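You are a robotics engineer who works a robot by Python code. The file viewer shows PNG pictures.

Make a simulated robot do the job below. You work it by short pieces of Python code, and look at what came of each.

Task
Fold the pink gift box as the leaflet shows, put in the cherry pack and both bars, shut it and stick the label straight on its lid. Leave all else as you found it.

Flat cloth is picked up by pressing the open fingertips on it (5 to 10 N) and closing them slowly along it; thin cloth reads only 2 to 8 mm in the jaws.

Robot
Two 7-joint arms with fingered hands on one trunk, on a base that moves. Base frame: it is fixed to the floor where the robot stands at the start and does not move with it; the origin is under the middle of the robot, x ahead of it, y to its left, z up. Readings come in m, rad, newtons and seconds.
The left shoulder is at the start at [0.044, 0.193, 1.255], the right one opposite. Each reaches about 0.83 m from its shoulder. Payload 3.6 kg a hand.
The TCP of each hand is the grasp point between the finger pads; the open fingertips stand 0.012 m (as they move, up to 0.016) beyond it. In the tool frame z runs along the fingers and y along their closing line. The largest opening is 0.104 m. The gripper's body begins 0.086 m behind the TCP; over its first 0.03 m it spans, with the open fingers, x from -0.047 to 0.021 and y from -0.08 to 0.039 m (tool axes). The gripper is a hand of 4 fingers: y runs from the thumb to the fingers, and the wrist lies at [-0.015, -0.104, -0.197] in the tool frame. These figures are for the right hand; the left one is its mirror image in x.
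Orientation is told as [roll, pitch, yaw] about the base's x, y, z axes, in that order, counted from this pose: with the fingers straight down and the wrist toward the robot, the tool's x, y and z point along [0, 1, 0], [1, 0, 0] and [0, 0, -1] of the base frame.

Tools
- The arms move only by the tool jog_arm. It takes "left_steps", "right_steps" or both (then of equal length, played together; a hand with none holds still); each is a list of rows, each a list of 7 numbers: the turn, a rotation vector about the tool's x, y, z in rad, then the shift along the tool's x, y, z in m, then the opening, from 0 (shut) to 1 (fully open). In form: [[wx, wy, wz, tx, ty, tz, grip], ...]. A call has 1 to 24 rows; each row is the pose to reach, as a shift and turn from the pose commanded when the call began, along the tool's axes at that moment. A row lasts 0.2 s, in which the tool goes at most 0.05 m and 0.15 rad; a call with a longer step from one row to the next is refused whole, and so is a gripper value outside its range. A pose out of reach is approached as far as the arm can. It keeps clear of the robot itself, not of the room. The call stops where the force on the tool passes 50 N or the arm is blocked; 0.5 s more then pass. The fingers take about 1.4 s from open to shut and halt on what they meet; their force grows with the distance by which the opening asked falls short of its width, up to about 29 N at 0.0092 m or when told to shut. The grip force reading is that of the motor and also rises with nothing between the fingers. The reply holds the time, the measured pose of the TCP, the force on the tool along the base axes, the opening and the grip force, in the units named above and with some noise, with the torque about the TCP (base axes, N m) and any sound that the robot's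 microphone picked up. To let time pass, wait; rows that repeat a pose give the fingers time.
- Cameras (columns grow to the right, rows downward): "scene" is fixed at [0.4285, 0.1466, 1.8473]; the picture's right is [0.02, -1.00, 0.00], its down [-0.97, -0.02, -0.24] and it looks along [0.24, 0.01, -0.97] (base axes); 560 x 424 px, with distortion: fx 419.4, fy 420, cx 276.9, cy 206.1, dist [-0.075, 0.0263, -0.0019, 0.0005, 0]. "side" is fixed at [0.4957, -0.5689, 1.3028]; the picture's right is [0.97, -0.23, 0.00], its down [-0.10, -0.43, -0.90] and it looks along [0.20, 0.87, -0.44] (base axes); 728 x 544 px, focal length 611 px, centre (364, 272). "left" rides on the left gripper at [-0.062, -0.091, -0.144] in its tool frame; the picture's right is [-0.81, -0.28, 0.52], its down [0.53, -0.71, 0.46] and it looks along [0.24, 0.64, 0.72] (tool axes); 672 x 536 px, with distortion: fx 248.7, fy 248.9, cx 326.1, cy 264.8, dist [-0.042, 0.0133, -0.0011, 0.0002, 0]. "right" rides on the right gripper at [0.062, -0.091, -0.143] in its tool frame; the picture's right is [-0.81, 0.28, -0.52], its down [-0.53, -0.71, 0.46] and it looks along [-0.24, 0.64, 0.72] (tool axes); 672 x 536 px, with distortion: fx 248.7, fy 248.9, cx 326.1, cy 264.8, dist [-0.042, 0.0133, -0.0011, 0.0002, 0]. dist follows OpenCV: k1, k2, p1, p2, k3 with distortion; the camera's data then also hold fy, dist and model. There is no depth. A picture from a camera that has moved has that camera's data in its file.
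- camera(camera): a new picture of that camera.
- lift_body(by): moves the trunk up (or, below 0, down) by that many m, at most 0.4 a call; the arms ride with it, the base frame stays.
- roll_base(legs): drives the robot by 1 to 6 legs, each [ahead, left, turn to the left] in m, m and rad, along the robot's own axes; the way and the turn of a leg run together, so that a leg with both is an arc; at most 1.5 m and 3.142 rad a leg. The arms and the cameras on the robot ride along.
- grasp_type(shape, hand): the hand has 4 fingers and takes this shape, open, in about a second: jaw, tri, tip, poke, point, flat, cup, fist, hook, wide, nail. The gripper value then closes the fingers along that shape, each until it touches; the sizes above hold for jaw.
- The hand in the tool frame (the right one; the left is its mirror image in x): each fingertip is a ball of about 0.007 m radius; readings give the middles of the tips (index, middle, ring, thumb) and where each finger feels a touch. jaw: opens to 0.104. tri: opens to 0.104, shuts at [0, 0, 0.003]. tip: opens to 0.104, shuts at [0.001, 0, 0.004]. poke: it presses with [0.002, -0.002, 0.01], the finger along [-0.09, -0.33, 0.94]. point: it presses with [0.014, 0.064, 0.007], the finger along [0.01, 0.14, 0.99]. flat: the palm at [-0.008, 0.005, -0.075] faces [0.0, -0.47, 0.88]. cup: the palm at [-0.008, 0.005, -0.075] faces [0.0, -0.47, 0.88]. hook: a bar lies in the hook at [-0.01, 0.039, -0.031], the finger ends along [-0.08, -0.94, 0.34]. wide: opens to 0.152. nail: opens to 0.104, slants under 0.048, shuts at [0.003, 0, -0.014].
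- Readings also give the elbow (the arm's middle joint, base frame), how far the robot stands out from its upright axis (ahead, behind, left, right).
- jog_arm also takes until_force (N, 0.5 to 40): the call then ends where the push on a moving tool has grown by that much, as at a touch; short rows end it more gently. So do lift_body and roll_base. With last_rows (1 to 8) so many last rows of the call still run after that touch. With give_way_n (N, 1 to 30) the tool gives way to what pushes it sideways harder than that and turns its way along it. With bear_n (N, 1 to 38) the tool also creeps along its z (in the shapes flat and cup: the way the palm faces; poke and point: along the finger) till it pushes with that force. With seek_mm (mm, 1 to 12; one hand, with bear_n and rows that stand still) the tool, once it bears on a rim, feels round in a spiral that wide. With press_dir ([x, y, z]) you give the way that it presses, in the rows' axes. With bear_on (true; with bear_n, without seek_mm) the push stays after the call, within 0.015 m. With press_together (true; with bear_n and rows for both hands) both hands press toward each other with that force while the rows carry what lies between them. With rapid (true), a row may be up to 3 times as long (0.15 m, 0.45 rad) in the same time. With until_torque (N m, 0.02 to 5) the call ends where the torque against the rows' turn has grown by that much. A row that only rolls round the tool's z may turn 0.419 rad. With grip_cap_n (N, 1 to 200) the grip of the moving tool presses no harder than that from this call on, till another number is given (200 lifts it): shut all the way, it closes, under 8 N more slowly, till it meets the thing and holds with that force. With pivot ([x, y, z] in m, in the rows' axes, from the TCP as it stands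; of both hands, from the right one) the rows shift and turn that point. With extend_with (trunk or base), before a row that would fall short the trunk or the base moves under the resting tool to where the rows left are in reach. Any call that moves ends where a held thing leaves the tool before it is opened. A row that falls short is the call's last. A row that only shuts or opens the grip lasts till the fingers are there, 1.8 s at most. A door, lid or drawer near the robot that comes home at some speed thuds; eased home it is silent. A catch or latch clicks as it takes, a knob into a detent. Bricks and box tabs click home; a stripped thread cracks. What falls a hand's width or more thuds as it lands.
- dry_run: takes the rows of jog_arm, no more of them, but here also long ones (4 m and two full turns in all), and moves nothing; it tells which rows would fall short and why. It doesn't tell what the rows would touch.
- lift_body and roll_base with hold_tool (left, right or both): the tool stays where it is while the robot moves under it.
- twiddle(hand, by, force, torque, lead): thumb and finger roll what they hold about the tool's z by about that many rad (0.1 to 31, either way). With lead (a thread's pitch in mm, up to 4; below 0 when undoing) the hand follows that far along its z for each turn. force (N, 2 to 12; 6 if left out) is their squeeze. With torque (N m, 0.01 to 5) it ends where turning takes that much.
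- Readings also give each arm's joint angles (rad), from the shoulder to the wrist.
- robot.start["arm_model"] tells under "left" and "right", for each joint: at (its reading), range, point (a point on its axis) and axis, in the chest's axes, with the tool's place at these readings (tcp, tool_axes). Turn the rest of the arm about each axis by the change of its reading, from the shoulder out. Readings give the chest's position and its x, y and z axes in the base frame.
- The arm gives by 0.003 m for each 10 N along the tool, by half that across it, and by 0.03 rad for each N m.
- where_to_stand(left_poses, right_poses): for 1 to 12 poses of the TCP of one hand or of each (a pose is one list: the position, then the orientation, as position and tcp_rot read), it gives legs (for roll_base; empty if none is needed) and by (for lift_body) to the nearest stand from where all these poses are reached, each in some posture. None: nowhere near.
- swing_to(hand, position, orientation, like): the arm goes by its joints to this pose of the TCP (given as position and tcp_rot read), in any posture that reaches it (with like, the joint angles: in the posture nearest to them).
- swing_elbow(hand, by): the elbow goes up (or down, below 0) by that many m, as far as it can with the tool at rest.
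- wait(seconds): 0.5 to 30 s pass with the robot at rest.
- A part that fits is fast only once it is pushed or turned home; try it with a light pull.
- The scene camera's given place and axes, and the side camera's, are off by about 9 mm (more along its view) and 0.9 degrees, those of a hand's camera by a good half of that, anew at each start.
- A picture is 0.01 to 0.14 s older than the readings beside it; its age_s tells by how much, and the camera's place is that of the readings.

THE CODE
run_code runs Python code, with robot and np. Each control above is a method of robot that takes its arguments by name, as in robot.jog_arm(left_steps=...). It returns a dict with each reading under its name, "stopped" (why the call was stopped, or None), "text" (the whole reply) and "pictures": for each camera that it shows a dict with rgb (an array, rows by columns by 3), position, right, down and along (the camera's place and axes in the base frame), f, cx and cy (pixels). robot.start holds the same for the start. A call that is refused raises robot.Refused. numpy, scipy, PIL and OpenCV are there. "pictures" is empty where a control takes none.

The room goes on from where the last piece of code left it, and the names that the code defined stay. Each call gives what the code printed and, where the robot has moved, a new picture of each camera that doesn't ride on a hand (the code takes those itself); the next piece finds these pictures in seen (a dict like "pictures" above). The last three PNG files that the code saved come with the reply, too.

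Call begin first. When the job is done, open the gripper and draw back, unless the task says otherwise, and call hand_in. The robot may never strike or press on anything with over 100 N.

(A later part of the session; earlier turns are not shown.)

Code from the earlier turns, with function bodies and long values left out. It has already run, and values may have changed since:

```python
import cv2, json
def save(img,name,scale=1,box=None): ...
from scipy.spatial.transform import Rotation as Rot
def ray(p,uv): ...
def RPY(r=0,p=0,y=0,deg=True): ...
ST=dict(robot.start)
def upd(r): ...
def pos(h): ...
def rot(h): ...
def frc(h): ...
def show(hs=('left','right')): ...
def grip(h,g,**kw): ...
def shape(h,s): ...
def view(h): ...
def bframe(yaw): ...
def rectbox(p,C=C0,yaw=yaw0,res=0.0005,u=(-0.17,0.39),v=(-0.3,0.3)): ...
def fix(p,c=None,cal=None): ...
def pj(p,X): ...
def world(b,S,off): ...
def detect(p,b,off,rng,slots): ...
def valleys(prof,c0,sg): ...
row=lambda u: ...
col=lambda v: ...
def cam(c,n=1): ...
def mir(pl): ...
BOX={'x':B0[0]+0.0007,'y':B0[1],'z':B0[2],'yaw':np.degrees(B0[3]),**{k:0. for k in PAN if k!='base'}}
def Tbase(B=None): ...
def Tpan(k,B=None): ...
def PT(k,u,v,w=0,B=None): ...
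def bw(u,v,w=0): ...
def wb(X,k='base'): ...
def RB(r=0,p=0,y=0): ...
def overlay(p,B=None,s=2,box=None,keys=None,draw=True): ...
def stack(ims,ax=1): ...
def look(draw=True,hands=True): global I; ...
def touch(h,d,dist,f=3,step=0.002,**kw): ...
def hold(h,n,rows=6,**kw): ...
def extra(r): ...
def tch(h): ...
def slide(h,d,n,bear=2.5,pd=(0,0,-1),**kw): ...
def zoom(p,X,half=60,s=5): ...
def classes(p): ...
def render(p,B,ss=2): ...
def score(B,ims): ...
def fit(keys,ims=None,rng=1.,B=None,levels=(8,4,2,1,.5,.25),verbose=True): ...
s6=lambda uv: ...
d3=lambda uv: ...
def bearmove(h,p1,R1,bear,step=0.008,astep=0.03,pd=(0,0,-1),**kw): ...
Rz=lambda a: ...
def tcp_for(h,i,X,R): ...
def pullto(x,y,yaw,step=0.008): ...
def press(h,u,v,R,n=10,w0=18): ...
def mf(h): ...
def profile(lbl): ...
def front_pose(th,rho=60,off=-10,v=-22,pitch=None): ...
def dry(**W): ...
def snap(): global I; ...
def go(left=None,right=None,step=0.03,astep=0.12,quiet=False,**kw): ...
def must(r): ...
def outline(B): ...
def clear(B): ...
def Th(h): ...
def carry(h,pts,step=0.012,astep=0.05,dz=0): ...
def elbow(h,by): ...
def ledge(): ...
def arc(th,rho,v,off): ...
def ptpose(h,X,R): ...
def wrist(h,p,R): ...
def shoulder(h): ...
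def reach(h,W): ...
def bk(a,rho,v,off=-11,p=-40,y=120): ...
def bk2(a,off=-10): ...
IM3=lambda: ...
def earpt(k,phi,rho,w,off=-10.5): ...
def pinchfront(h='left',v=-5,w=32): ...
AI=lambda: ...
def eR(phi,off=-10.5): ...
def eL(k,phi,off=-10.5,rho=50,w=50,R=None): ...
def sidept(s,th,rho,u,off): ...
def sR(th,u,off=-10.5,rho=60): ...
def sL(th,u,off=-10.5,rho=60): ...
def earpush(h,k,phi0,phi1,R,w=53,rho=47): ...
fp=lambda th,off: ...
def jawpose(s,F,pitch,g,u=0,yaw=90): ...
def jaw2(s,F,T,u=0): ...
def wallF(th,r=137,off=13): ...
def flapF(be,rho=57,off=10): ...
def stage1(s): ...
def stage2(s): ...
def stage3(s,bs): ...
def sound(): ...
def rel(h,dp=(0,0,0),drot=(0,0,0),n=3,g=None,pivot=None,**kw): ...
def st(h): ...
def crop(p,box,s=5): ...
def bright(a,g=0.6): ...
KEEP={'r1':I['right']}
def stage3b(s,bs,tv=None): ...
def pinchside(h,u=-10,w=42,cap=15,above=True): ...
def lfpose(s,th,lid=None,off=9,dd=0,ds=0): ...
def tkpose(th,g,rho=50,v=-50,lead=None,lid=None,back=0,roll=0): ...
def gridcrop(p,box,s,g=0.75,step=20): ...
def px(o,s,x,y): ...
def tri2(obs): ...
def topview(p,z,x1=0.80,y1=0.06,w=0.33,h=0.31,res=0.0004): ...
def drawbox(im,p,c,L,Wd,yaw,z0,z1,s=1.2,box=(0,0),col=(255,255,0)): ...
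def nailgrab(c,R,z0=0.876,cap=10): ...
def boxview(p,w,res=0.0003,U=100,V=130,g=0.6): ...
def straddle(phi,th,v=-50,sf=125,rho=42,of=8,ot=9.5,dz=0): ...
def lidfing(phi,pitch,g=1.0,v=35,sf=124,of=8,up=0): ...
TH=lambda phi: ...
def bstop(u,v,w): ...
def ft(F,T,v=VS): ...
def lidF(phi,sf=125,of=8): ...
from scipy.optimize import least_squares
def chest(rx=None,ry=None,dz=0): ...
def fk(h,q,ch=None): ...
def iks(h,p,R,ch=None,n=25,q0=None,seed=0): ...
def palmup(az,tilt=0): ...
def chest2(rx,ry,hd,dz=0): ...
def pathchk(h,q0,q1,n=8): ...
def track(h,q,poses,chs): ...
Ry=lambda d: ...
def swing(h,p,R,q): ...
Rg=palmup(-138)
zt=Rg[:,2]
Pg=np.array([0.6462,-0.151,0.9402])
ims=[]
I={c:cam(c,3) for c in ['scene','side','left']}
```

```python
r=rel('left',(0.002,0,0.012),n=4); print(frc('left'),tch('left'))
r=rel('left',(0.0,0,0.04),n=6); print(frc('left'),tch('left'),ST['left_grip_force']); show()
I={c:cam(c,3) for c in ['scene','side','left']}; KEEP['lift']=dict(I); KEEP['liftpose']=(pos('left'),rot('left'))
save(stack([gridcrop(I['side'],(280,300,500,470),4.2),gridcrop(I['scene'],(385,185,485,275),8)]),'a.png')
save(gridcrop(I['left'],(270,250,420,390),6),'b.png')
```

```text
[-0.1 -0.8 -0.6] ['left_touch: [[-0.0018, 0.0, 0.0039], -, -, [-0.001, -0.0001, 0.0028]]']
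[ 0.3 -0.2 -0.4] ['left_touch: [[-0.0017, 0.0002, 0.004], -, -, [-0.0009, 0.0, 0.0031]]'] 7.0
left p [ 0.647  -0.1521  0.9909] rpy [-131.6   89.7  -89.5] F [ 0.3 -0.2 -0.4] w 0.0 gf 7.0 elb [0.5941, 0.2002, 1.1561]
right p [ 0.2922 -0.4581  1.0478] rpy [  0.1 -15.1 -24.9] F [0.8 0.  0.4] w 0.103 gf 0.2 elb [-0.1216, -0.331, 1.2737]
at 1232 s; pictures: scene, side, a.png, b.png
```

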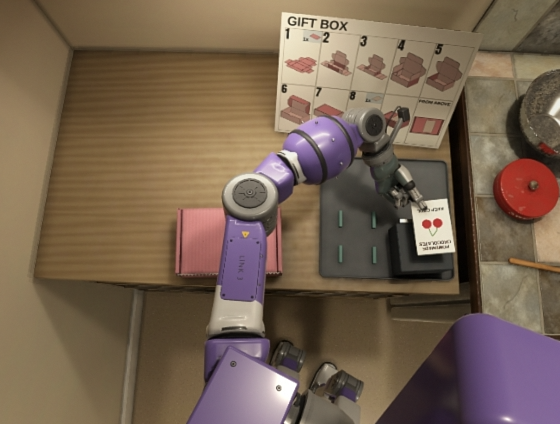

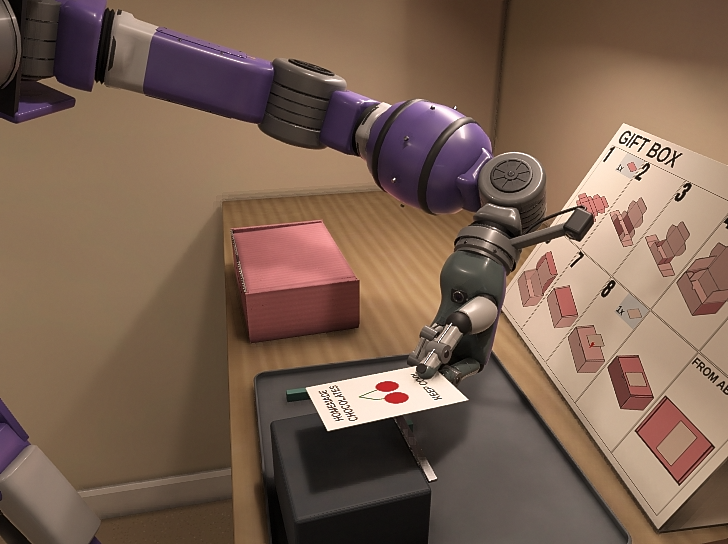

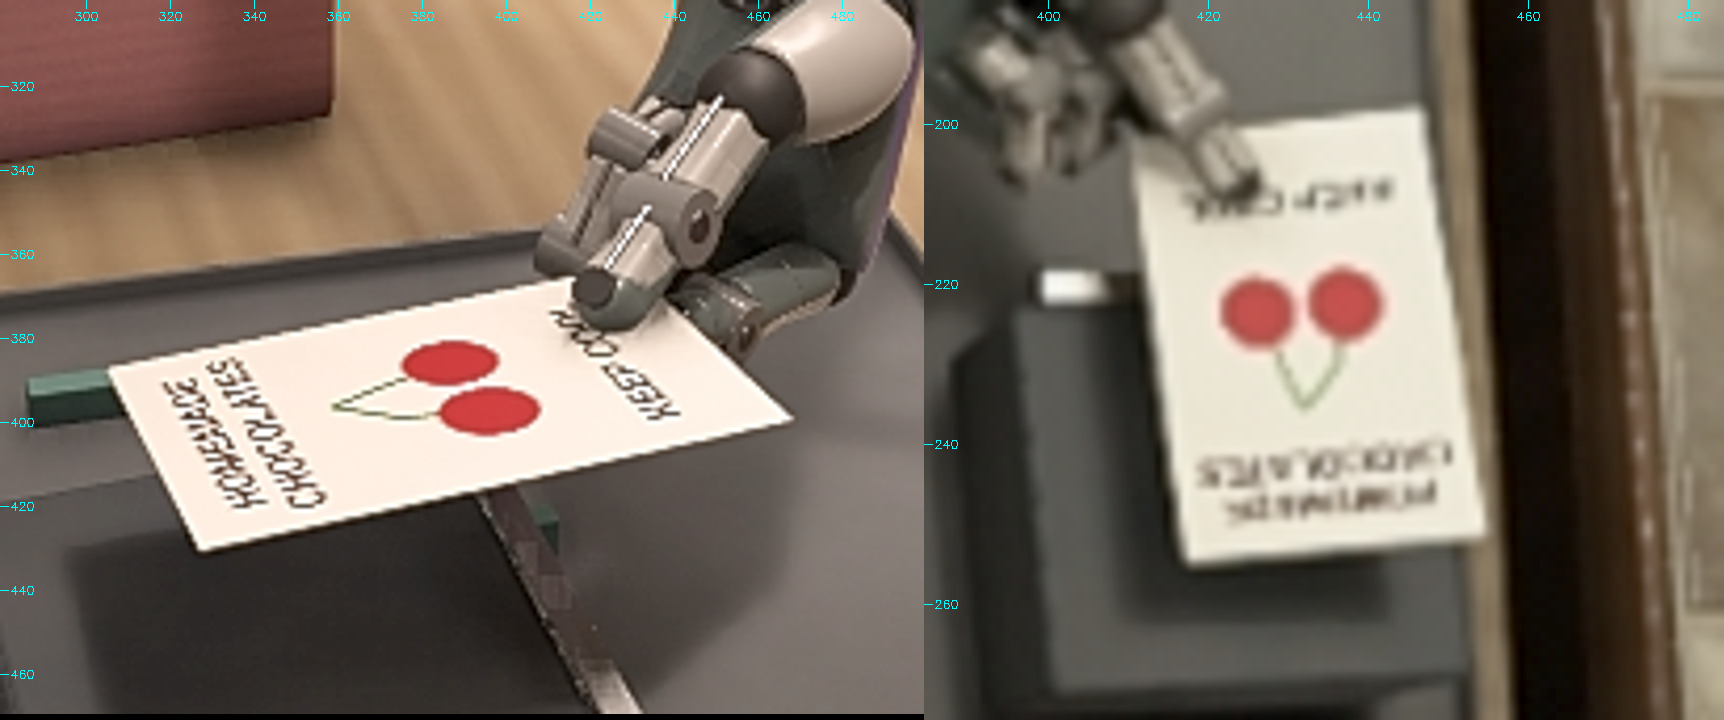

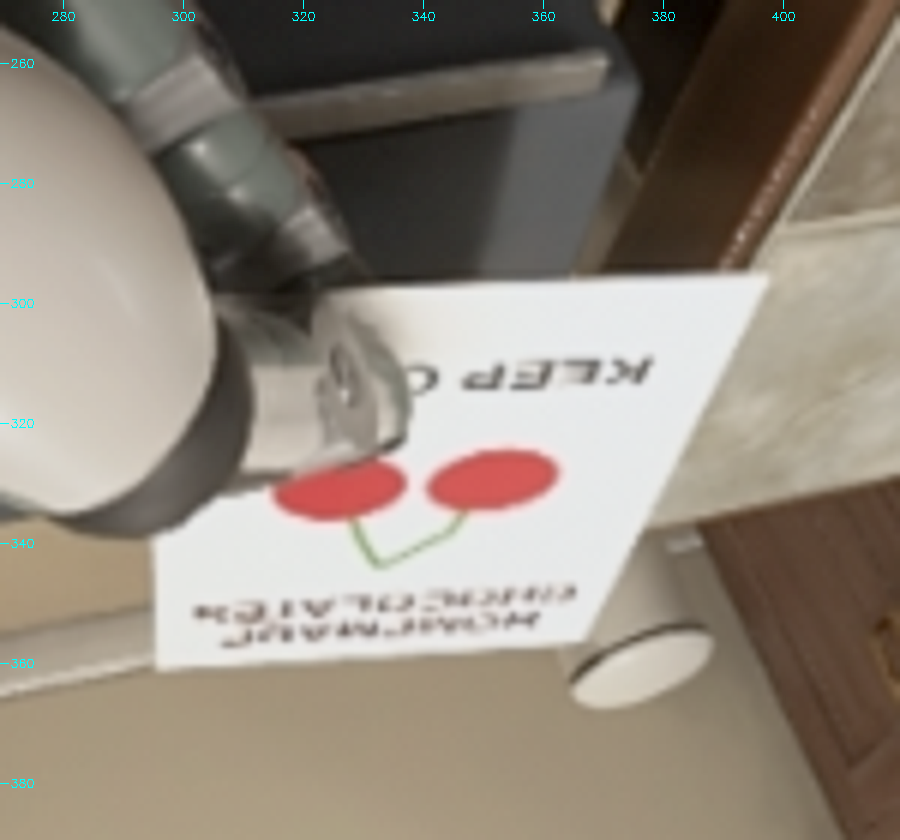

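```python
LL,LW=0.1145,0.076
LC={'FL':np.array([LL/2,LW/2,0]),'FR':np.array([LL/2,-LW/2,0]),'NR':np.array([-LL/2,-LW/2,0]),'NL':np.array([-LL/2,LW/2,0])}  # label frame: +x to the tab end, z out of the print
def fitlab(obs,c0,R0):
    def f(x):
        R=Rot.from_rotvec(x[3:]).as_matrix()@R0
        return np.concatenate([pj(p,c0+x[:3]+R@LC[k])-np.array(uv) for p,k,uv in obs])
    s=least_squares(f,np.zeros(6),x_scale=[.001]*3+[.01]*3)
    return c0+s.x[:3],Rot.from_rotvec(s.x[3:]).as_matrix()@R0,s.fun.reshape(-1,2).round(1)
o=[(I['side'],k,px((280,300),4.2,*v)) for k,v in {'NL':(107,367),'NR':(199,551),'FR':(794,419)}.items()]
o+=[(I['scene'],k,px((385,185),8,*v)) for k,v in {'FL':(207,133),'FR':(499,106),'NR':(562,537),'NL':(263,566)}.items()]
ol=[(I['left'],k,px((270,250),6,*v)) for k,v in {'FR':(769,272),'NR':(583,641),'NL':(156,671)}.items()]
for oo in (o,o+ol):
    c,R,res=fitlab(oo,np.array([0.6,-0.17,0.995]),np.eye(3)); print(c.round(4),Rot.from_matrix(R).as_euler('xyz',degrees=True).round(1),res.tolist())
    LT=(rot('left').T@(c-pos('left')),rot('left').T@R); print(' in tool',(LT[0]*1000).round(1),LT[1].round(3).tolist(),' pinch in label',(R.T@(pos('left')+rot('left')@np.array([-.0013,0,.0035])-c)*1000).round(1))
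r=upd(robot.wait(seconds=4)); p2=cam('left',2)
save(stack([gridcrop(I['left'],(270,250,420,390),5),gridcrop(p2,(270,250,420,390),5)]),'b.png')
```

```text
[ 0.6011 -0.1733  0.9957] [-10.1  -0.9   4.7] [[0.2, -0.0], [0.2, 0.0], [-0.2, -0.1], [0.2, 0.5], [-0.0, 0.4], [0.0, -0.0], [0.0, -0.5]]
 in tool [15.  -4.7 48.3] [[-0.607, 0.782, 0.145], [-0.015, 0.17, -0.985], [-0.795, -0.6, -0.091]]  pinch in label [45.4 15.  -2.9]
[ 0.6015 -0.1725  0.9944] [-10.3  -0.6   4.8] [[0.4, 0.6], [0.7, 0.2], [-0.3, 0.6], [-0.5, 0.6], [-0.8, 0.3], [-0.5, -0.2], [-0.5, -0.6], [0.4, 0.7], [-0.3, 0.4], [0.1, 0.8]]
 in tool [15.3 -3.4 47.5] [[-0.605, 0.783, 0.145], [-0.01, 0.174, -0.985], [-0.796, -0.597, -0.098]]  pinch in label [45.  13.8 -1.5]
at 1236 s; pictures: scene, side, b.png
```

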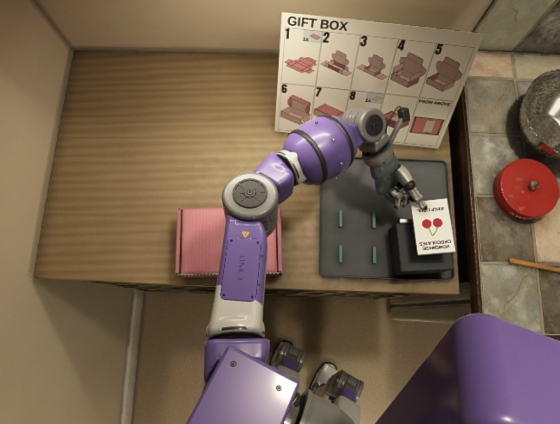

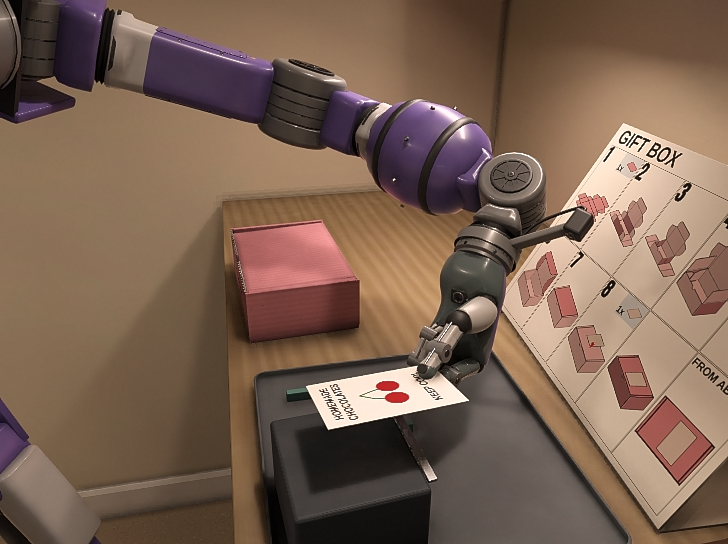

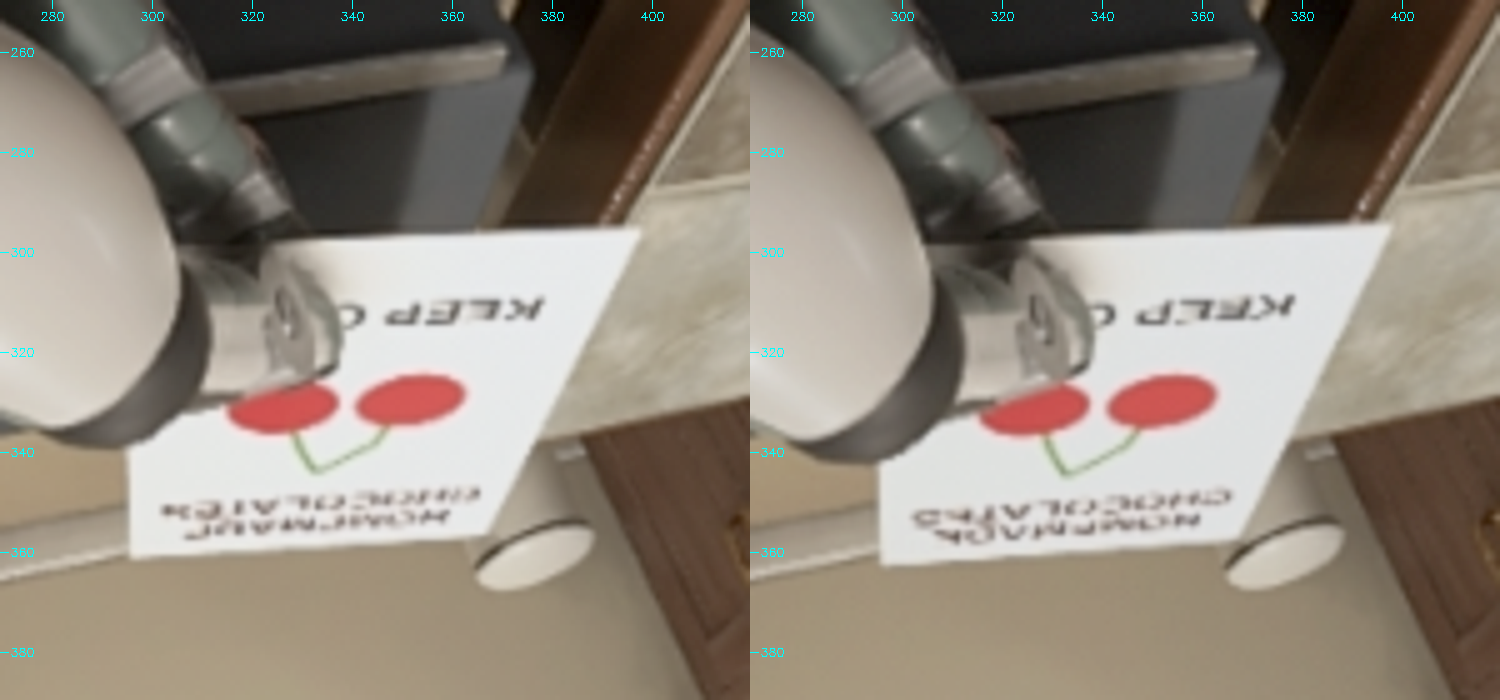

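```python
print(ST['left_fingertips'],tch('left'))
def labpose(th,hgt=0.0,u=57.25,v=-19.,wl=72.3,dyaw=0,roll=0):
    # label with its text upright from the front; its far (head) edge at u, hgt mm over the lid, tab end raised by th
    Rl=Rz(BOX['yaw']+dyaw)@Ry(th)@Rz(180)@Rot.from_euler('x',roll,degrees=True).as_matrix()
    c=bw(u,v,wl+hgt)-Rl@np.array([-LL/2,0,0]); return c,Rl
def tool4(c,Rl,LT): 
    R=Rl@LT[1].T; return c-R@LT[0],R
Pp,Rp=tool4(*labpose(20),LT); print(Pp,wb(Pp),Rp.round(2))
def segd(a,b,c,d):
    s=np.linspace(0,1,25)[:,None]; A=a+(b-a)*s; C=c+(d-c)*s; return np.linalg.norm(A[:,None]-C[None],axis=2).min()
pin=bw(50,-25,75)
for (rx,ry,hd) in [(0.06,0.1,0),(0.10,0.08,10),(0.10,0.04,15),(0.08,0.06,15),(0.12,0.04,10),(0.12,0.02,20)]:
    ch=chest2(rx,ry,hd); V=[x for x in iks('left',Pp,Rp,ch,n=6,q0=np.array([1.97,0.12,-2.12,1.66,-1.87,1.68,2.33])) if x[1][5]>0 and x[1][0]>1.2]
    if not V: print(rx,ry,hd,'none'); continue
    m,q=V[0]; JL=fk('left',q,ch)[2]; print(rx,ry,hd,round(m,2),q.round(2),JL[3].round(2),JL[5].round(2))
    for yw,pt in ((70,0),(90,0),(90,-15),(105,-15)):
        W=iks('right',pin,RPY(0,pt,yw),ch,n=3,q0=np.array([1.5,0.8,-1.3,1.2,0.8,-0.8,0.]))
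        if W:
            JR=fk('right',W[0][1],ch)[2]; print('    ',yw,pt,round(W[0][0],2),W[0][1].round(2),JR[3].round(2),JR[5].round(2),'gap',round(segd(JR[3],JR[5],JL[5],Pp),3))
```

```text
[[-0.0021, 0.0044, 0.004], [0.0091, -0.0011, -0.0578], [0.0251, -0.0036, -0.0665], [-0.0012, -0.0062, 0.0021]] ['left_touch: [[-0.0018, 0.001, 0.0032], -, -, [-0.0017, -0.0002, 0.0028]]']
[0.5315 0.2246 0.971 ] [-41.0496 -35.9136 107.0979] [[ 0.65 -0.32  0.69]
 [-0.75 -0.19  0.63]
 [-0.07 -0.93 -0.36]]
0.06 0.1 0 0.41 [ 1.94  0.33 -2.    1.89 -2.03  1.59  2.34] [0.41 0.37 1.26] [0.44 0.11 1.14]
     70 0 0.43 [ 1.54  0.03 -1.31  0.98  1.37 -0.96 -0.4 ] [ 0.4  -0.07  1.15] [0.6  0.14 1.14] gap 0.097
     90 0 0.31 [ 1.65 -0.1  -1.48  0.62 -1.26  1.05  2.11] [ 0.4  -0.03  1.18] [0.64 0.14 1.14] gap 0.097
     90 -15 0.44 [ 1.57  0.04 -1.42  0.74 -1.04  0.93  1.91] [ 0.4  -0.07  1.16] [0.64 0.09 1.1 ] gap 0.129
0.1 0.08 10 0.42 [ 1.95  0.21 -2.01  1.94 -2.05  1.59  2.35] [0.41 0.37 1.26] [0.44 0.11 1.14]
     70 0 0.71 [ 1.45  0.31 -1.27  1.39  1.16 -0.99 -0.06] [ 0.46 -0.12  1.13] [0.6  0.14 1.14] gap 0.127
     90 0 0.65 [ 1.47  0.25 -1.23  1.2   1.46 -1.07 -0.62] [ 0.47 -0.1   1.14] [0.64 0.14 1.14] gap 0.144
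     90 -15 0.78 [ 1.6   0.4  -1.58  1.26 -1.11  0.65  2.22] [ 0.47 -0.14  1.17] [0.64 0.09 1.1 ] gap 0.172
     105 -15 0.67 [ 1.54  0.27 -1.41  0.98 -1.03  1.01  1.86] [ 0.47 -0.1   1.15] [0.68 0.1  1.1 ] gap 0.175
0.1 0.04 15 0.44 [ 1.94  0.24 -1.99  1.94 -2.1   1.56  2.24] [0.38 0.37 1.25] [0.44 0.11 1.14]
     70 0 0.71 [ 1.45  0.31 -1.26  1.37  1.11 -0.99  0.01] [ 0.48 -0.13  1.13] [0.6  0.14 1.14] gap 0.131
     90 0 0.66 [ 1.47  0.26 -1.22  1.18  1.43 -1.05 -0.56] [ 0.48 -0.11  1.14] [0.64 0.14 1.14] gap 0.152
     90 -15 0.73 [ 1.28  0.33 -1.01  1.27  1.48 -0.93 -0.74] [ 0.46 -0.14  1.09] [0.64 0.09 1.1 ] gap 0.169
     105 -15 0.7 [ 1.54  0.29 -1.41  0.99 -1.04  0.95  1.92] [ 0.49 -0.12  1.15] [0.68 0.1  1.1 ] gap 0.186
0.08 0.06 15 0.46 [ 1.93  0.17 -1.98  1.83 -2.07  1.55  2.2 ] [0.37 0.37 1.25] [0.44 0.11 1.14]
     70 0 0.75 [ 1.45  0.34 -1.23  1.33  1.16 -0.99 -0.08] [ 0.46 -0.12  1.13] [0.6  0.14 1.14] gap 0.126
     90 0 0.68 [ 1.47  0.28 -1.18  1.13  1.46 -1.07 -0.64] [ 0.46 -0.1   1.14] [0.64 0.14 1.14] gap 0.142
     90 -15 0.8 [ 1.6   0.44 -1.56  1.21 -1.08  0.66  2.21] [ 0.47 -0.14  1.17] [0.64 0.09 1.1 ] gap 0.172
     105 -15 0.7 [ 1.55  0.3  -1.38  0.9  -1.01  1.02  1.84] [ 0.47 -0.1   1.15] [0.68 0.1  1.1 ] gap 0.171
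0.12 0.04 10 0.4 [ 1.94  0.35 -2.02  2.08 -2.11  1.61  2.36] [0.42 0.37 1.25] [0.44 0.11 1.14]
     70 0 0.62 [ 1.47  0.22 -1.32  1.37  1.11 -0.98  0.04] [ 0.49 -0.13  1.13] [0.6  0.14 1.14] gap 0.132
     90 0 0.57 [ 1.49  0.17 -1.28  1.18  1.43 -1.04 -0.53] [ 0.49 -0.11  1.14] [0.64 0.14 1.14] gap 0.154
     90 -15 0.69 [ 1.67  0.31 -1.7   1.27 -1.08  0.54  2.31] [ 0.5  -0.16  1.18] [0.64 0.09 1.1 ] gap 0.177
     105 -15 0.6 [ 1.55  0.2  -1.44  1.   -1.06  0.94  1.94] [ 0.49 -0.12  1.15] [0.68 0.1  1.1 ] gap 0.189
0.12 0.02 20 0.45 [ 1.93  0.23 -1.99  1.98 -2.13  1.56  2.21] [0.37 0.37 1.25] [0.44 0.11 1.14]
     70 0 0.8 [ 1.43  0.39 -1.26  1.49  1.03 -1.01  0.16] [ 0.51 -0.14  1.13] [0.6  0.14 1.14] gap 0.137
     90 0 0.76 [ 1.44  0.35 -1.21  1.33  1.35 -1.03 -0.41] [ 0.51 -0.13  1.13] [0.64 0.14 1.14] gap 0.163
     90 -15 0.83 [ 1.23  0.42 -1.    1.42  1.39 -0.89 -0.59] [ 0.49 -0.16  1.08] [0.64 0.09 1.1 ] gap 0.175
     105 -15 0.83 [ 1.54  0.42 -1.45  1.18 -1.08  0.83  2.05] [ 0.52 -0.14  1.15] [0.68 0.1  1.1 ] gap 0.203
at 1236 s; pictures: none, as the robot has not moved
```

```python
r=go(left=[((0.66,-0.145,1.04),palmup(-132)),((0.705,-0.108,1.06),palmup(-92))],step=0.02,astep=0.08); show(); print(ST['left_joint angles'],tch('left'))
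if not r['stopped'] and not r['short']:
    b=np.array(ST['robot x, y, heading']); d=Rz(-np.degrees(b[2]))@np.array([0.10-b[0],0.07-b[1],0])
    r=upd(robot.roll_base(legs=[[float(d[0]),float(d[1]),0],[0,0,float(np.radians(12)-b[2])]])); print(r['stopped'],extra(r),ST['robot x, y, heading'],ST['stands out']); show(); print(tch('left'),ledge())
    az0=np.degrees(np.arctan2(rot('left')[1,2],rot('left')[0,2])); p0=pos('left'); azs=np.linspace(az0,42,8)
    PW=[(p0+(np.array([0.56,0.235,1.05])-p0)*(i/7)**2,palmup(a)) for i,a in enumerate(azs)]
    for a,t in zip(azs,track('left',np.array(ST['left_joint angles']),PW,[chest()]*8)): print(round(a),t[0].round(2),round(t[1],3),round(t[2],2))
    dry(left=PW[1:])
```

```text
left p [ 0.7048 -0.1088  1.0607] rpy [-51.2  89.8  36.8] F [ 0.7 -0.3 -0.9] w 0.0 gf 6.8 elb [0.5681, 0.3433, 1.2116]
right p [ 0.2922 -0.458   1.0478] rpy [  0.1 -15.1 -24.9] F [-0.2 -0.7  0.1] w 0.103 gf 0.1 elb [-0.1216, -0.331, 1.2737]
[1.674, 1.0, -1.555, 1.768, -1.171, 0.613, -0.716] ['left_touch: [[-0.0021, -0.0006, 0.0042], -, -, [-0.0018, 0.0003, 0.003]]']
None [] [0.107, 0.0741, 0.193] [0.559, 0.26, 0.506, 0.543]
left p [0.6221 0.2622 1.0606] rpy [-53.1  89.7  70.8] F [-0.3  0.3  0.1] w 0.0 gf 6.8 elb [0.2469, 0.5517, 1.2109]
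right p [ 0.4968 -0.2604  1.0474] rpy [  0.  -15.1  11.2] F [-0.9  0.7  0.3] w 0.103 gf 0.0 elb [0.0832, -0.404, 1.2728]
['left_touch: [[-0.0018, 0.0003, 0.0042], -, -, [-0.0015, -0.0001, 0.0036]]'] 0.58
-56 [ 1.66  1.   -1.54  1.77 -1.17  0.62 -0.72] 0.0 0.74
-42 [ 1.58  1.04 -1.47  1.97 -1.79  0.55  0.01] 0.0 0.55
-28 [ 1.4   0.99 -1.29  2.12 -2.35  0.76  0.61] 0.0 0.39
-14 [ 1.31  0.89 -1.23  2.22 -2.66  1.07  0.96] 0.0 0.2
0 [ 1.3   0.74 -1.26  2.26 -2.84  1.41  1.21] 0.0 0.02
14 [ 1.49  0.59 -1.5   2.22 -2.86  1.69  1.56] 0.0 0.0
28 [ 1.56  0.42 -1.58  2.13 -2.8   1.94  1.81] 0.0 0.06
42 [ 1.8   0.23 -1.82  2.   -2.46  2.01  2.25] 0.0 0.0
every row is in reach
left fingertips at the last pose, as now bent (base frame): [[0.562, 0.239, 1.045], [0.524, 0.189, 1.052], [0.529, 0.171, 1.054], [0.562, 0.236, 1.056]]
at 1242 s; pictures: scene, side
```

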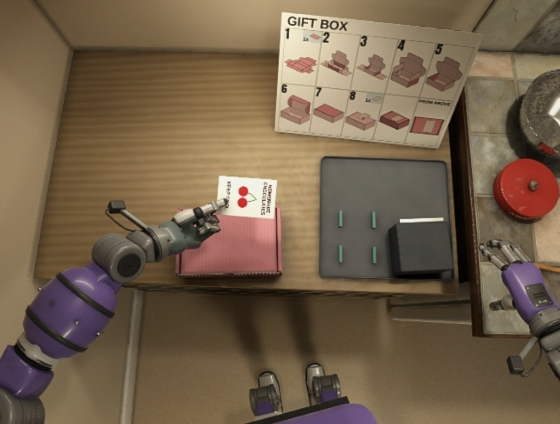

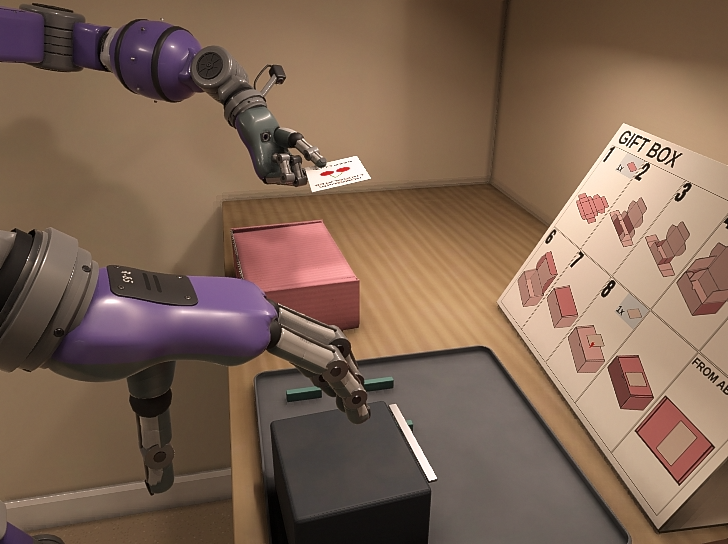

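```python
from scipy.spatial.transform import Slerp
p0,R0=pos('left'),rot('left'); Ph=Pp+np.array([0,0,0.04])
def nose(az,t): 
    R=palmup(az); return Rot.from_rotvec(-R[:,0]*np.radians(t)).as_matrix()@R
print(nose(0,20)[:,2])
PW=[(np.array([0.62,0.25,1.055]),nose(-38,10)),(np.array([0.61,0.245,1.05]),nose(-18,18)),(np.array([0.59,0.24,1.04]),nose(2,22)),(np.array([0.565,0.23,1.03]),nose(22,22)),(Ph,Rp)]
T=track('left',np.array(ST['left_joint angles']),PW,[chest()]*5)
for t in T: print(t[0].round(2),round(t[1],3),round(t[2],2))
dry(left=PW)
if nose(0,20)[2,2]<0 and max(t[1] for t in T)<0.003:
    r=go(left=PW,step=0.02,astep=0.09); show(); print(ST['left_joint angles'],tch('left'),ledge())
    I={c:cam(c,3) for c in ['scene','side','left']}
    save(stack([gridcrop(I['side'],(220,140,380,340),4.2),gridcrop(I['scene'],(165,190,295,300),7.6)]),'a.png')
    save(gridcrop(I['left'],(250,170,520,420),3.6),'b.png')
```

```text
[ 0.9397  0.     -0.342 ]
[ 1.67  0.95 -1.49  2.   -1.91  0.79  0.26] 0.0 0.52
[ 1.69  0.82 -1.48  2.1  -2.17  1.16  0.86] 0.0 0.41
[ 1.71  0.66 -1.51  2.13 -2.25  1.46  1.32] 0.0 0.39
[ 1.72  0.48 -1.57  2.11 -2.28  1.7   1.77] 0.0 0.31
[ 1.75  0.3  -1.67  2.   -2.17  1.88  2.16] 0.0 0.12
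every row is in reach
left fingertips at the last pose, as now bent (base frame): [[0.531, 0.228, 1.005], [0.499, 0.181, 1.034], [0.505, 0.164, 1.037], [0.535, 0.227, 1.016]]
left p [0.532  0.2242 1.0106] rpy [ -11.2   68.3 -149.4] F [0.3 0.5 0.1] w 0.0 gf 7.7 elb [0.3982, 0.3894, 1.2332]
right p [ 0.497  -0.2604  1.0472] rpy [  0.  -15.1  11.2] F [-0.4  0.2 -0.9] w 0.103 gf 0.0 elb [0.0868, -0.4055, 1.2716]
[1.84, 0.286, -1.772, 1.988, -2.103, 1.792, 2.211] ['left_touch: [[-0.0007, 0.0001, 0.0044], -, -, [-0.001, -0.0016, 0.0036]]'] 0.387
at 1247 s; pictures: scene, side, a.png, b.png
```

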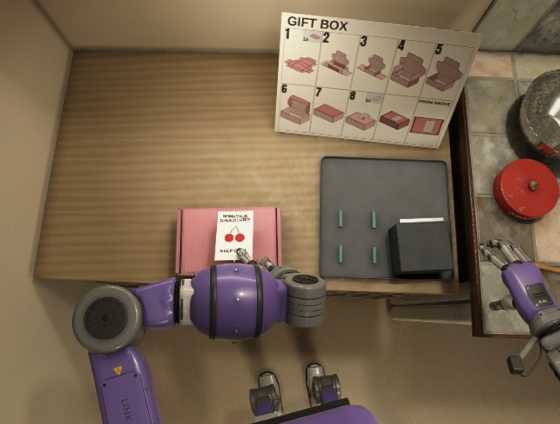

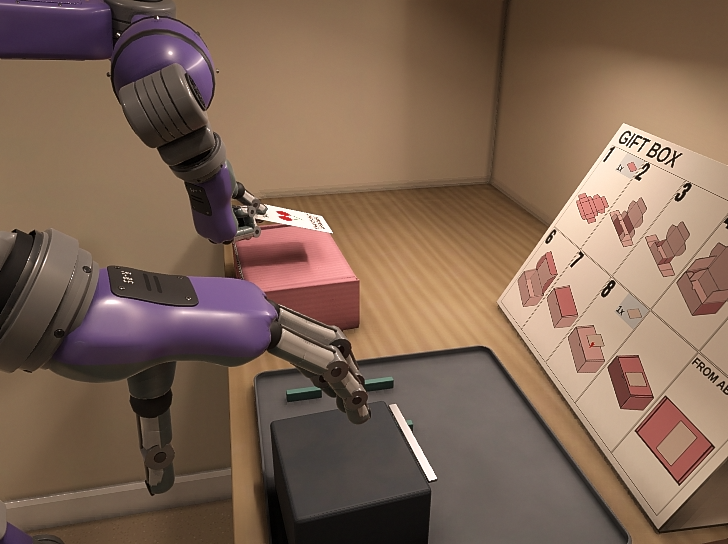

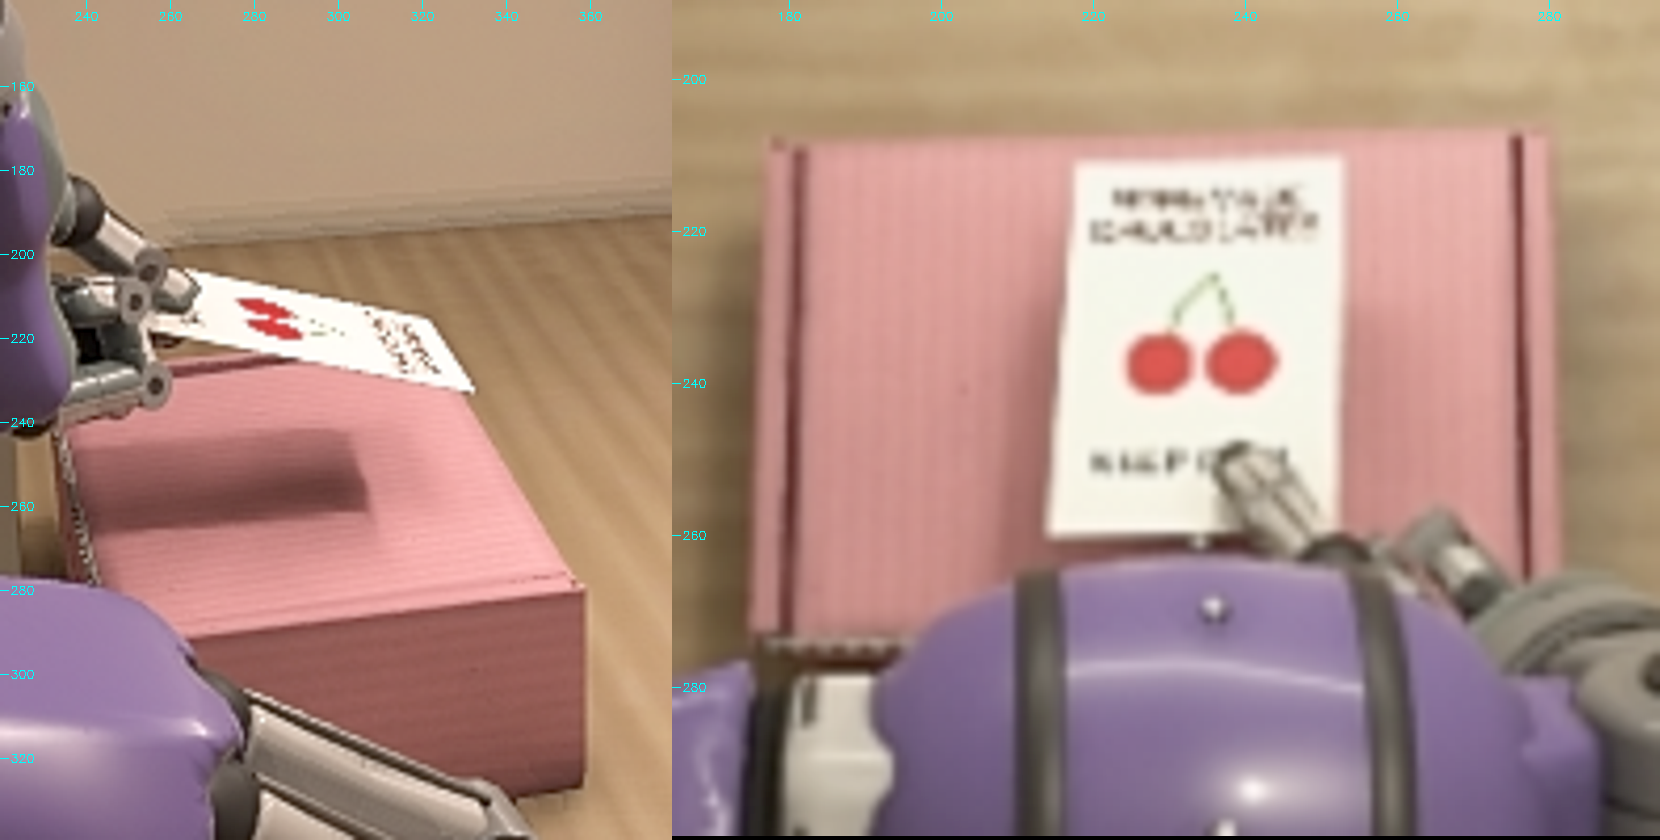

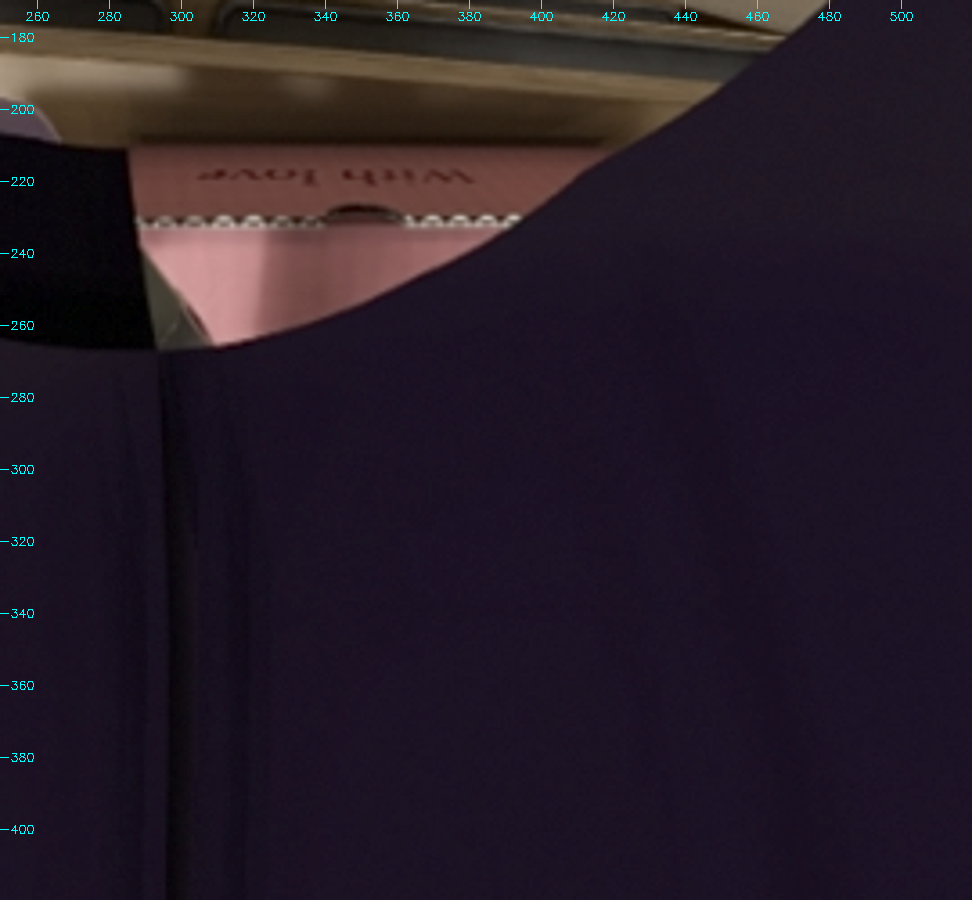

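```python
shape('right','poke'); print(ST['right_fingertips'])
Rr=RPY(0,-10,95)
r=go(right=[((0.56,-0.12,1.07),RPY(0,-12,45)),((0.63,0.03,1.06),RPY(0,-10,80)),((0.665,0.14,1.03),Rr)],step=0.035); show(); print(tch('left'))
I={c:cam(c,3) for c in ['scene','side','right']}
save(stack([gridcrop(I['scene'],(165,190,295,300),6),crop(I['right'],(0,0,672,536),1.25)]),'a.png')
s=KEEP['pre']['side']; save(gridcrop(s,(625,385,725,495),9),'b.png')
```

```text
[[0.0021, 0.0063, 0.0042], [-0.0092, -0.0023, -0.0434], [-0.0246, -0.0073, -0.052], [0.0113, 0.0013, -0.0393]]
left p [0.5319 0.2237 1.0109] rpy [ -11.1   68.2 -149.4] F [-0.9  0.   0.1] w 0.0 gf 6.6 elb [0.3993, 0.3909, 1.2321]
right p [0.664  0.1384 1.0305] rpy [-0.1 -9.9 95.1] F [ 1.1  0.4 -0.5] w 0.0 gf 0.1 elb [0.4829, -0.196, 1.2038]
['left_touch: [[-0.0016, 0.001, 0.0034], -, -, [-0.0015, -0.0013, 0.0026]]']
at 1252 s; pictures: scene, side, a.png, b.png
```

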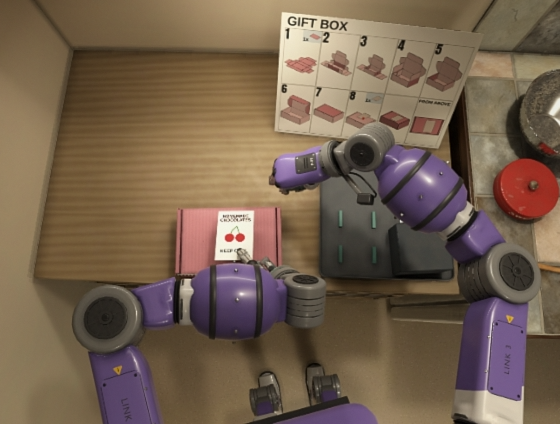

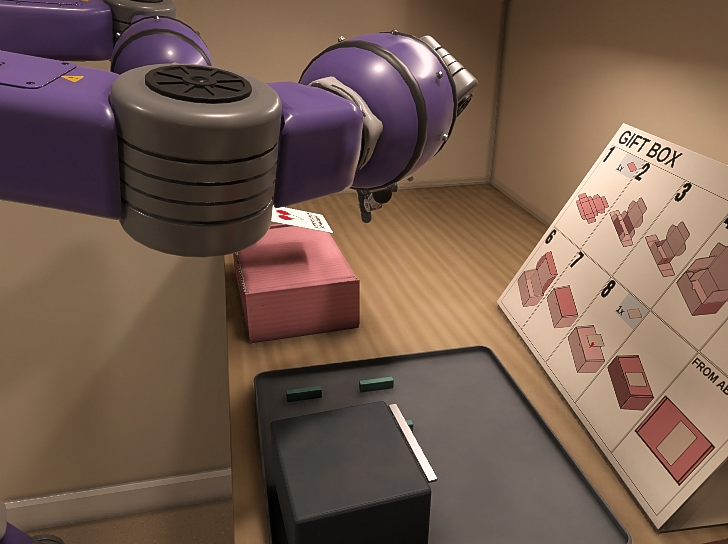

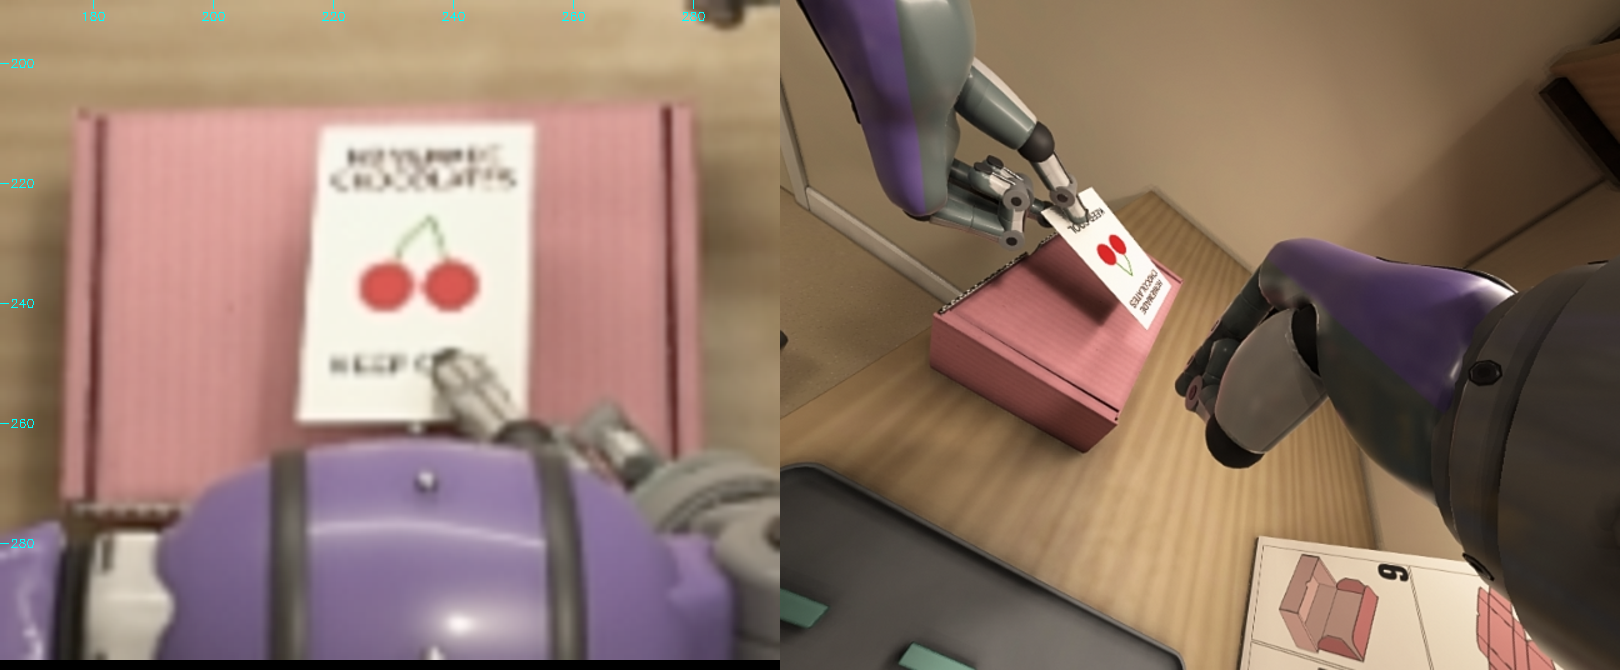

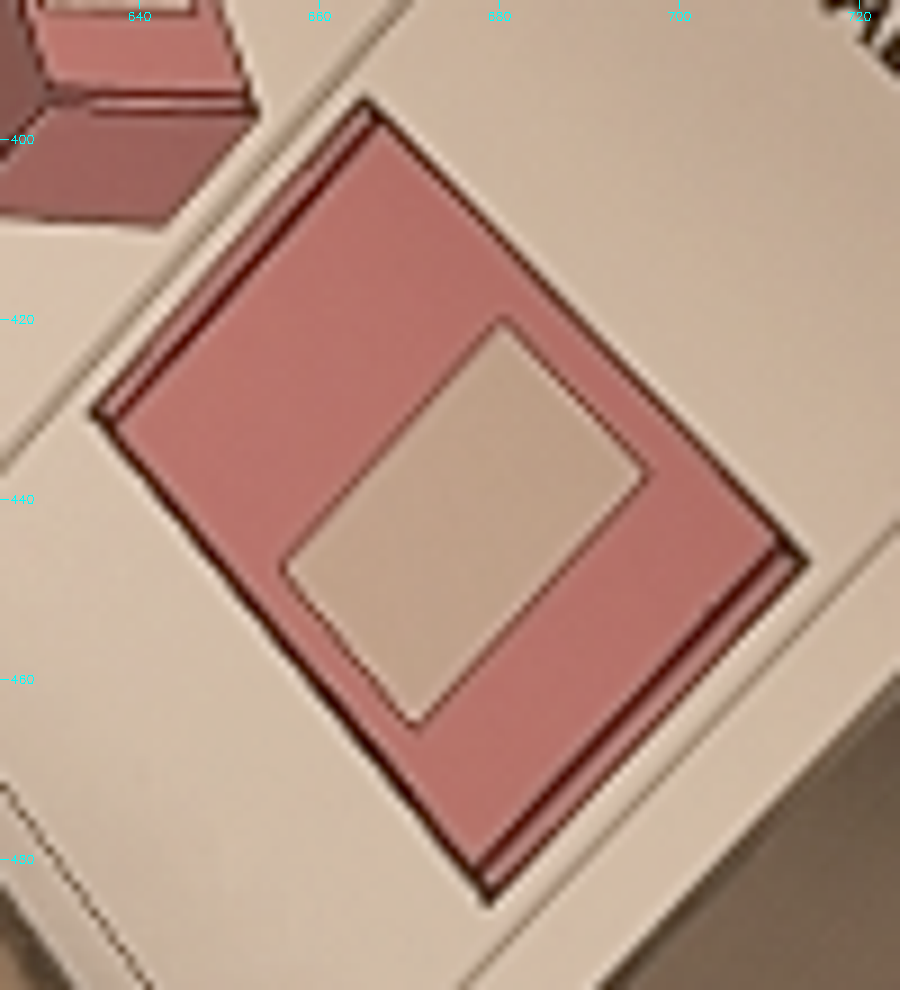

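```python
H=cv2.getPerspectiveTransform(np.float32([(365,100),(807,562),(489,902),(92,411)]),np.float32([(75.4,117),(75.4,-117),(-75.4,-117),(-75.4,117)]))
Lq=cv2.perspectiveTransform(np.float32([[(503,316),(650,473),(415,729),(281,568)]]),H)[0]; print(Lq.round(1),Lq.mean(0))
from scipy.ndimage import map_coordinates
def edgepts(p,c,R,rng=5,n=24,thr=25):
    a=p['rgb'].astype(float); W=a[...,1]   # green: label bright, pink and wood darker
    out=[]; ks=['FL','FR','NR','NL']; cc=pj(p,c); ts=np.arange(-rng,rng+.01,.25)
    for i in range(4):
        A,B=LC[ks[i]],LC[ks[(i+1)%4]]; ua,ub=pj(p,c+R@A),pj(p,c+R@B); d=(ub-ua)/np.linalg.norm(ub-ua); nn=np.array([d[1],-d[0]])
        if nn@((ua+ub)/2-cc)<0: nn=-nn
        for s in np.linspace(.08,.92,n):
            u=pj(p,c+R@(A+(B-A)*s)); Q=u+ts[:,None]*nn
            v=map_coordinates(W,[Q[:,1],Q[:,0]],order=1); g=v[:-6]-v[6:]; ins=v[:-6]
            g=np.where(ins>0.86*np.percentile(map_coordinates(W,pj(p,c+(np.random.RandomState(0).uniform(-.8,.8,(60,3))*[LL/2,LW/2,0])@R.T).T[::-1],order=1),70),g,0)
            j=g.argmax()
            if g[j]>thr and 0<j<len(g)-1:
                lo,hi=max(0,j-3),min(len(v),j+10); mid=(v[lo:j+2].max()+v[j+5:hi].min())/2
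                k=[k for k in range(lo,hi-1) if v[k]>=mid>v[k+1]]
                if k: k=k[-1]; t=ts[k]+.25*(v[k]-mid)/(v[k]-v[k+1]); out.append((i,u+t*nn))
    return out
def fitedge(ps,c,R,rngs=(6,3,2),flat=None):
    ks=['FL','FR','NR','NL']
    for rg in rngs:
        E=[edgepts(p,c,R,rg) for p in ps]
        def pose(x): return c+x[:3],Rot.from_rotvec(x[3:6]).as_matrix()@R
        def f(x):
            c1,R1=pose(x); res=[]
            for j,(p,e) in enumerate(zip(ps,E)):
                for i in range(4):
                    pts=np.array([u for k,u in e if k==i])
                    if not len(pts): continue
                    rays=np.array([ray(p,u) for u in pts]) if ('r',j,i) not in cache else cache['r',j,i]; cache['r',j,i]=rays
                    A,B=c1+R1@LC[ks[i]]-p['position'],c1+R1@LC[ks[(i+1)%4]]-p['position']; nn=np.cross(A,B); nn/=np.linalg.norm(nn)
                    res.append((rays@nn)*p['f']-x[6+j])
            res.append(x[6:]*1.0)
            if flat is not None: res.append(flat(c1,R1))
            return np.concatenate(res)
        cache={}
        s=least_squares(f,np.zeros(6+len(ps)),x_scale=[.001]*3+[.01]*3+[1]*len(ps),loss='soft_l1',f_scale=0.25); c,R=pose(s.x)
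    return c,R,E,float(np.median(np.abs(s.fun)))
def report(c,R):
    Rb=Rz(-BOX['yaw'])@R@Rz(180); e=Rot.from_matrix(Rb).as_euler('xyz',degrees=True)
    a,b=wb(c+R@LC['NR']),wb(c+R@LC['NL'])
    print('roll,tilt,yaw',e.round(1),'head edge L',a.round(1),'R',b.round(1),'mid',((a+b)/2).round(1),'edge yaw',round(np.degrees(np.arctan2(b[0]-a[0],a[1]-b[1])),2),'centre',wb(c).round(1))
def showfit(p,c,R,E,s=5,m=25):
    uv=pj(p,np.array([c+R@LC[k] for k in ['FL','FR','NR','NL']])); box=(int(uv[:,0].min()-m),int(uv[:,1].min()-m),int(uv[:,0].max()+m),int(uv[:,1].max()+m))
    im=crop(p,box,s).copy(); T=lambda u:(u+.5-np.array(box[:2]))*s-.5
    cv2.polylines(im,[(T(uv)*16).astype(np.int32)],True,(0,160,255),1,cv2.LINE_AA,4)
    for k,u in E: cv2.circle(im,tuple(int(round(x)) for x in T(u)),2,(0,200,0),-1)
    return im
c,R=pos('left')+rot('left')@LT[0],rot('left')@LT[1]; report(c,R)
ps=[I['scene'],I['right']]
c,R,E,m=fitedge(ps,c,R); report(c,R); print(m,[len(e) for e in E])
save(stack([showfit(ps[0],c,R,E[0],7),showfit(ps[1],c,R,E[1],4.5)]),'a.png')
```

```text
[[ 58.4  19.4]
 [ 58.4 -58.1]
 [-57.7 -58.2]
 [-58.1  18.1]] [  0.2393 -19.6857]
roll,tilt,yaw [ 0.  20.1 -0.1] head edge L [ 57.6  18.  112.1] R [ 57.6 -58.  112.1] mid [ 57.6 -20.  112.1] edge yaw -0.06 centre [  3.8 -20.  131.8]
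roll,tilt,yaw [ 2.4 17.3 -0.5] head edge L [ 57.8  17.6 118.3] R [ 56.2 -58.3 115.3] mid [ 57.  -20.3 116.8] edge yaw -1.21 centre [  2.3 -19.9 133.8]
0.09572004159233612 [86, 68]
at 1252 s; pictures: a.png
```

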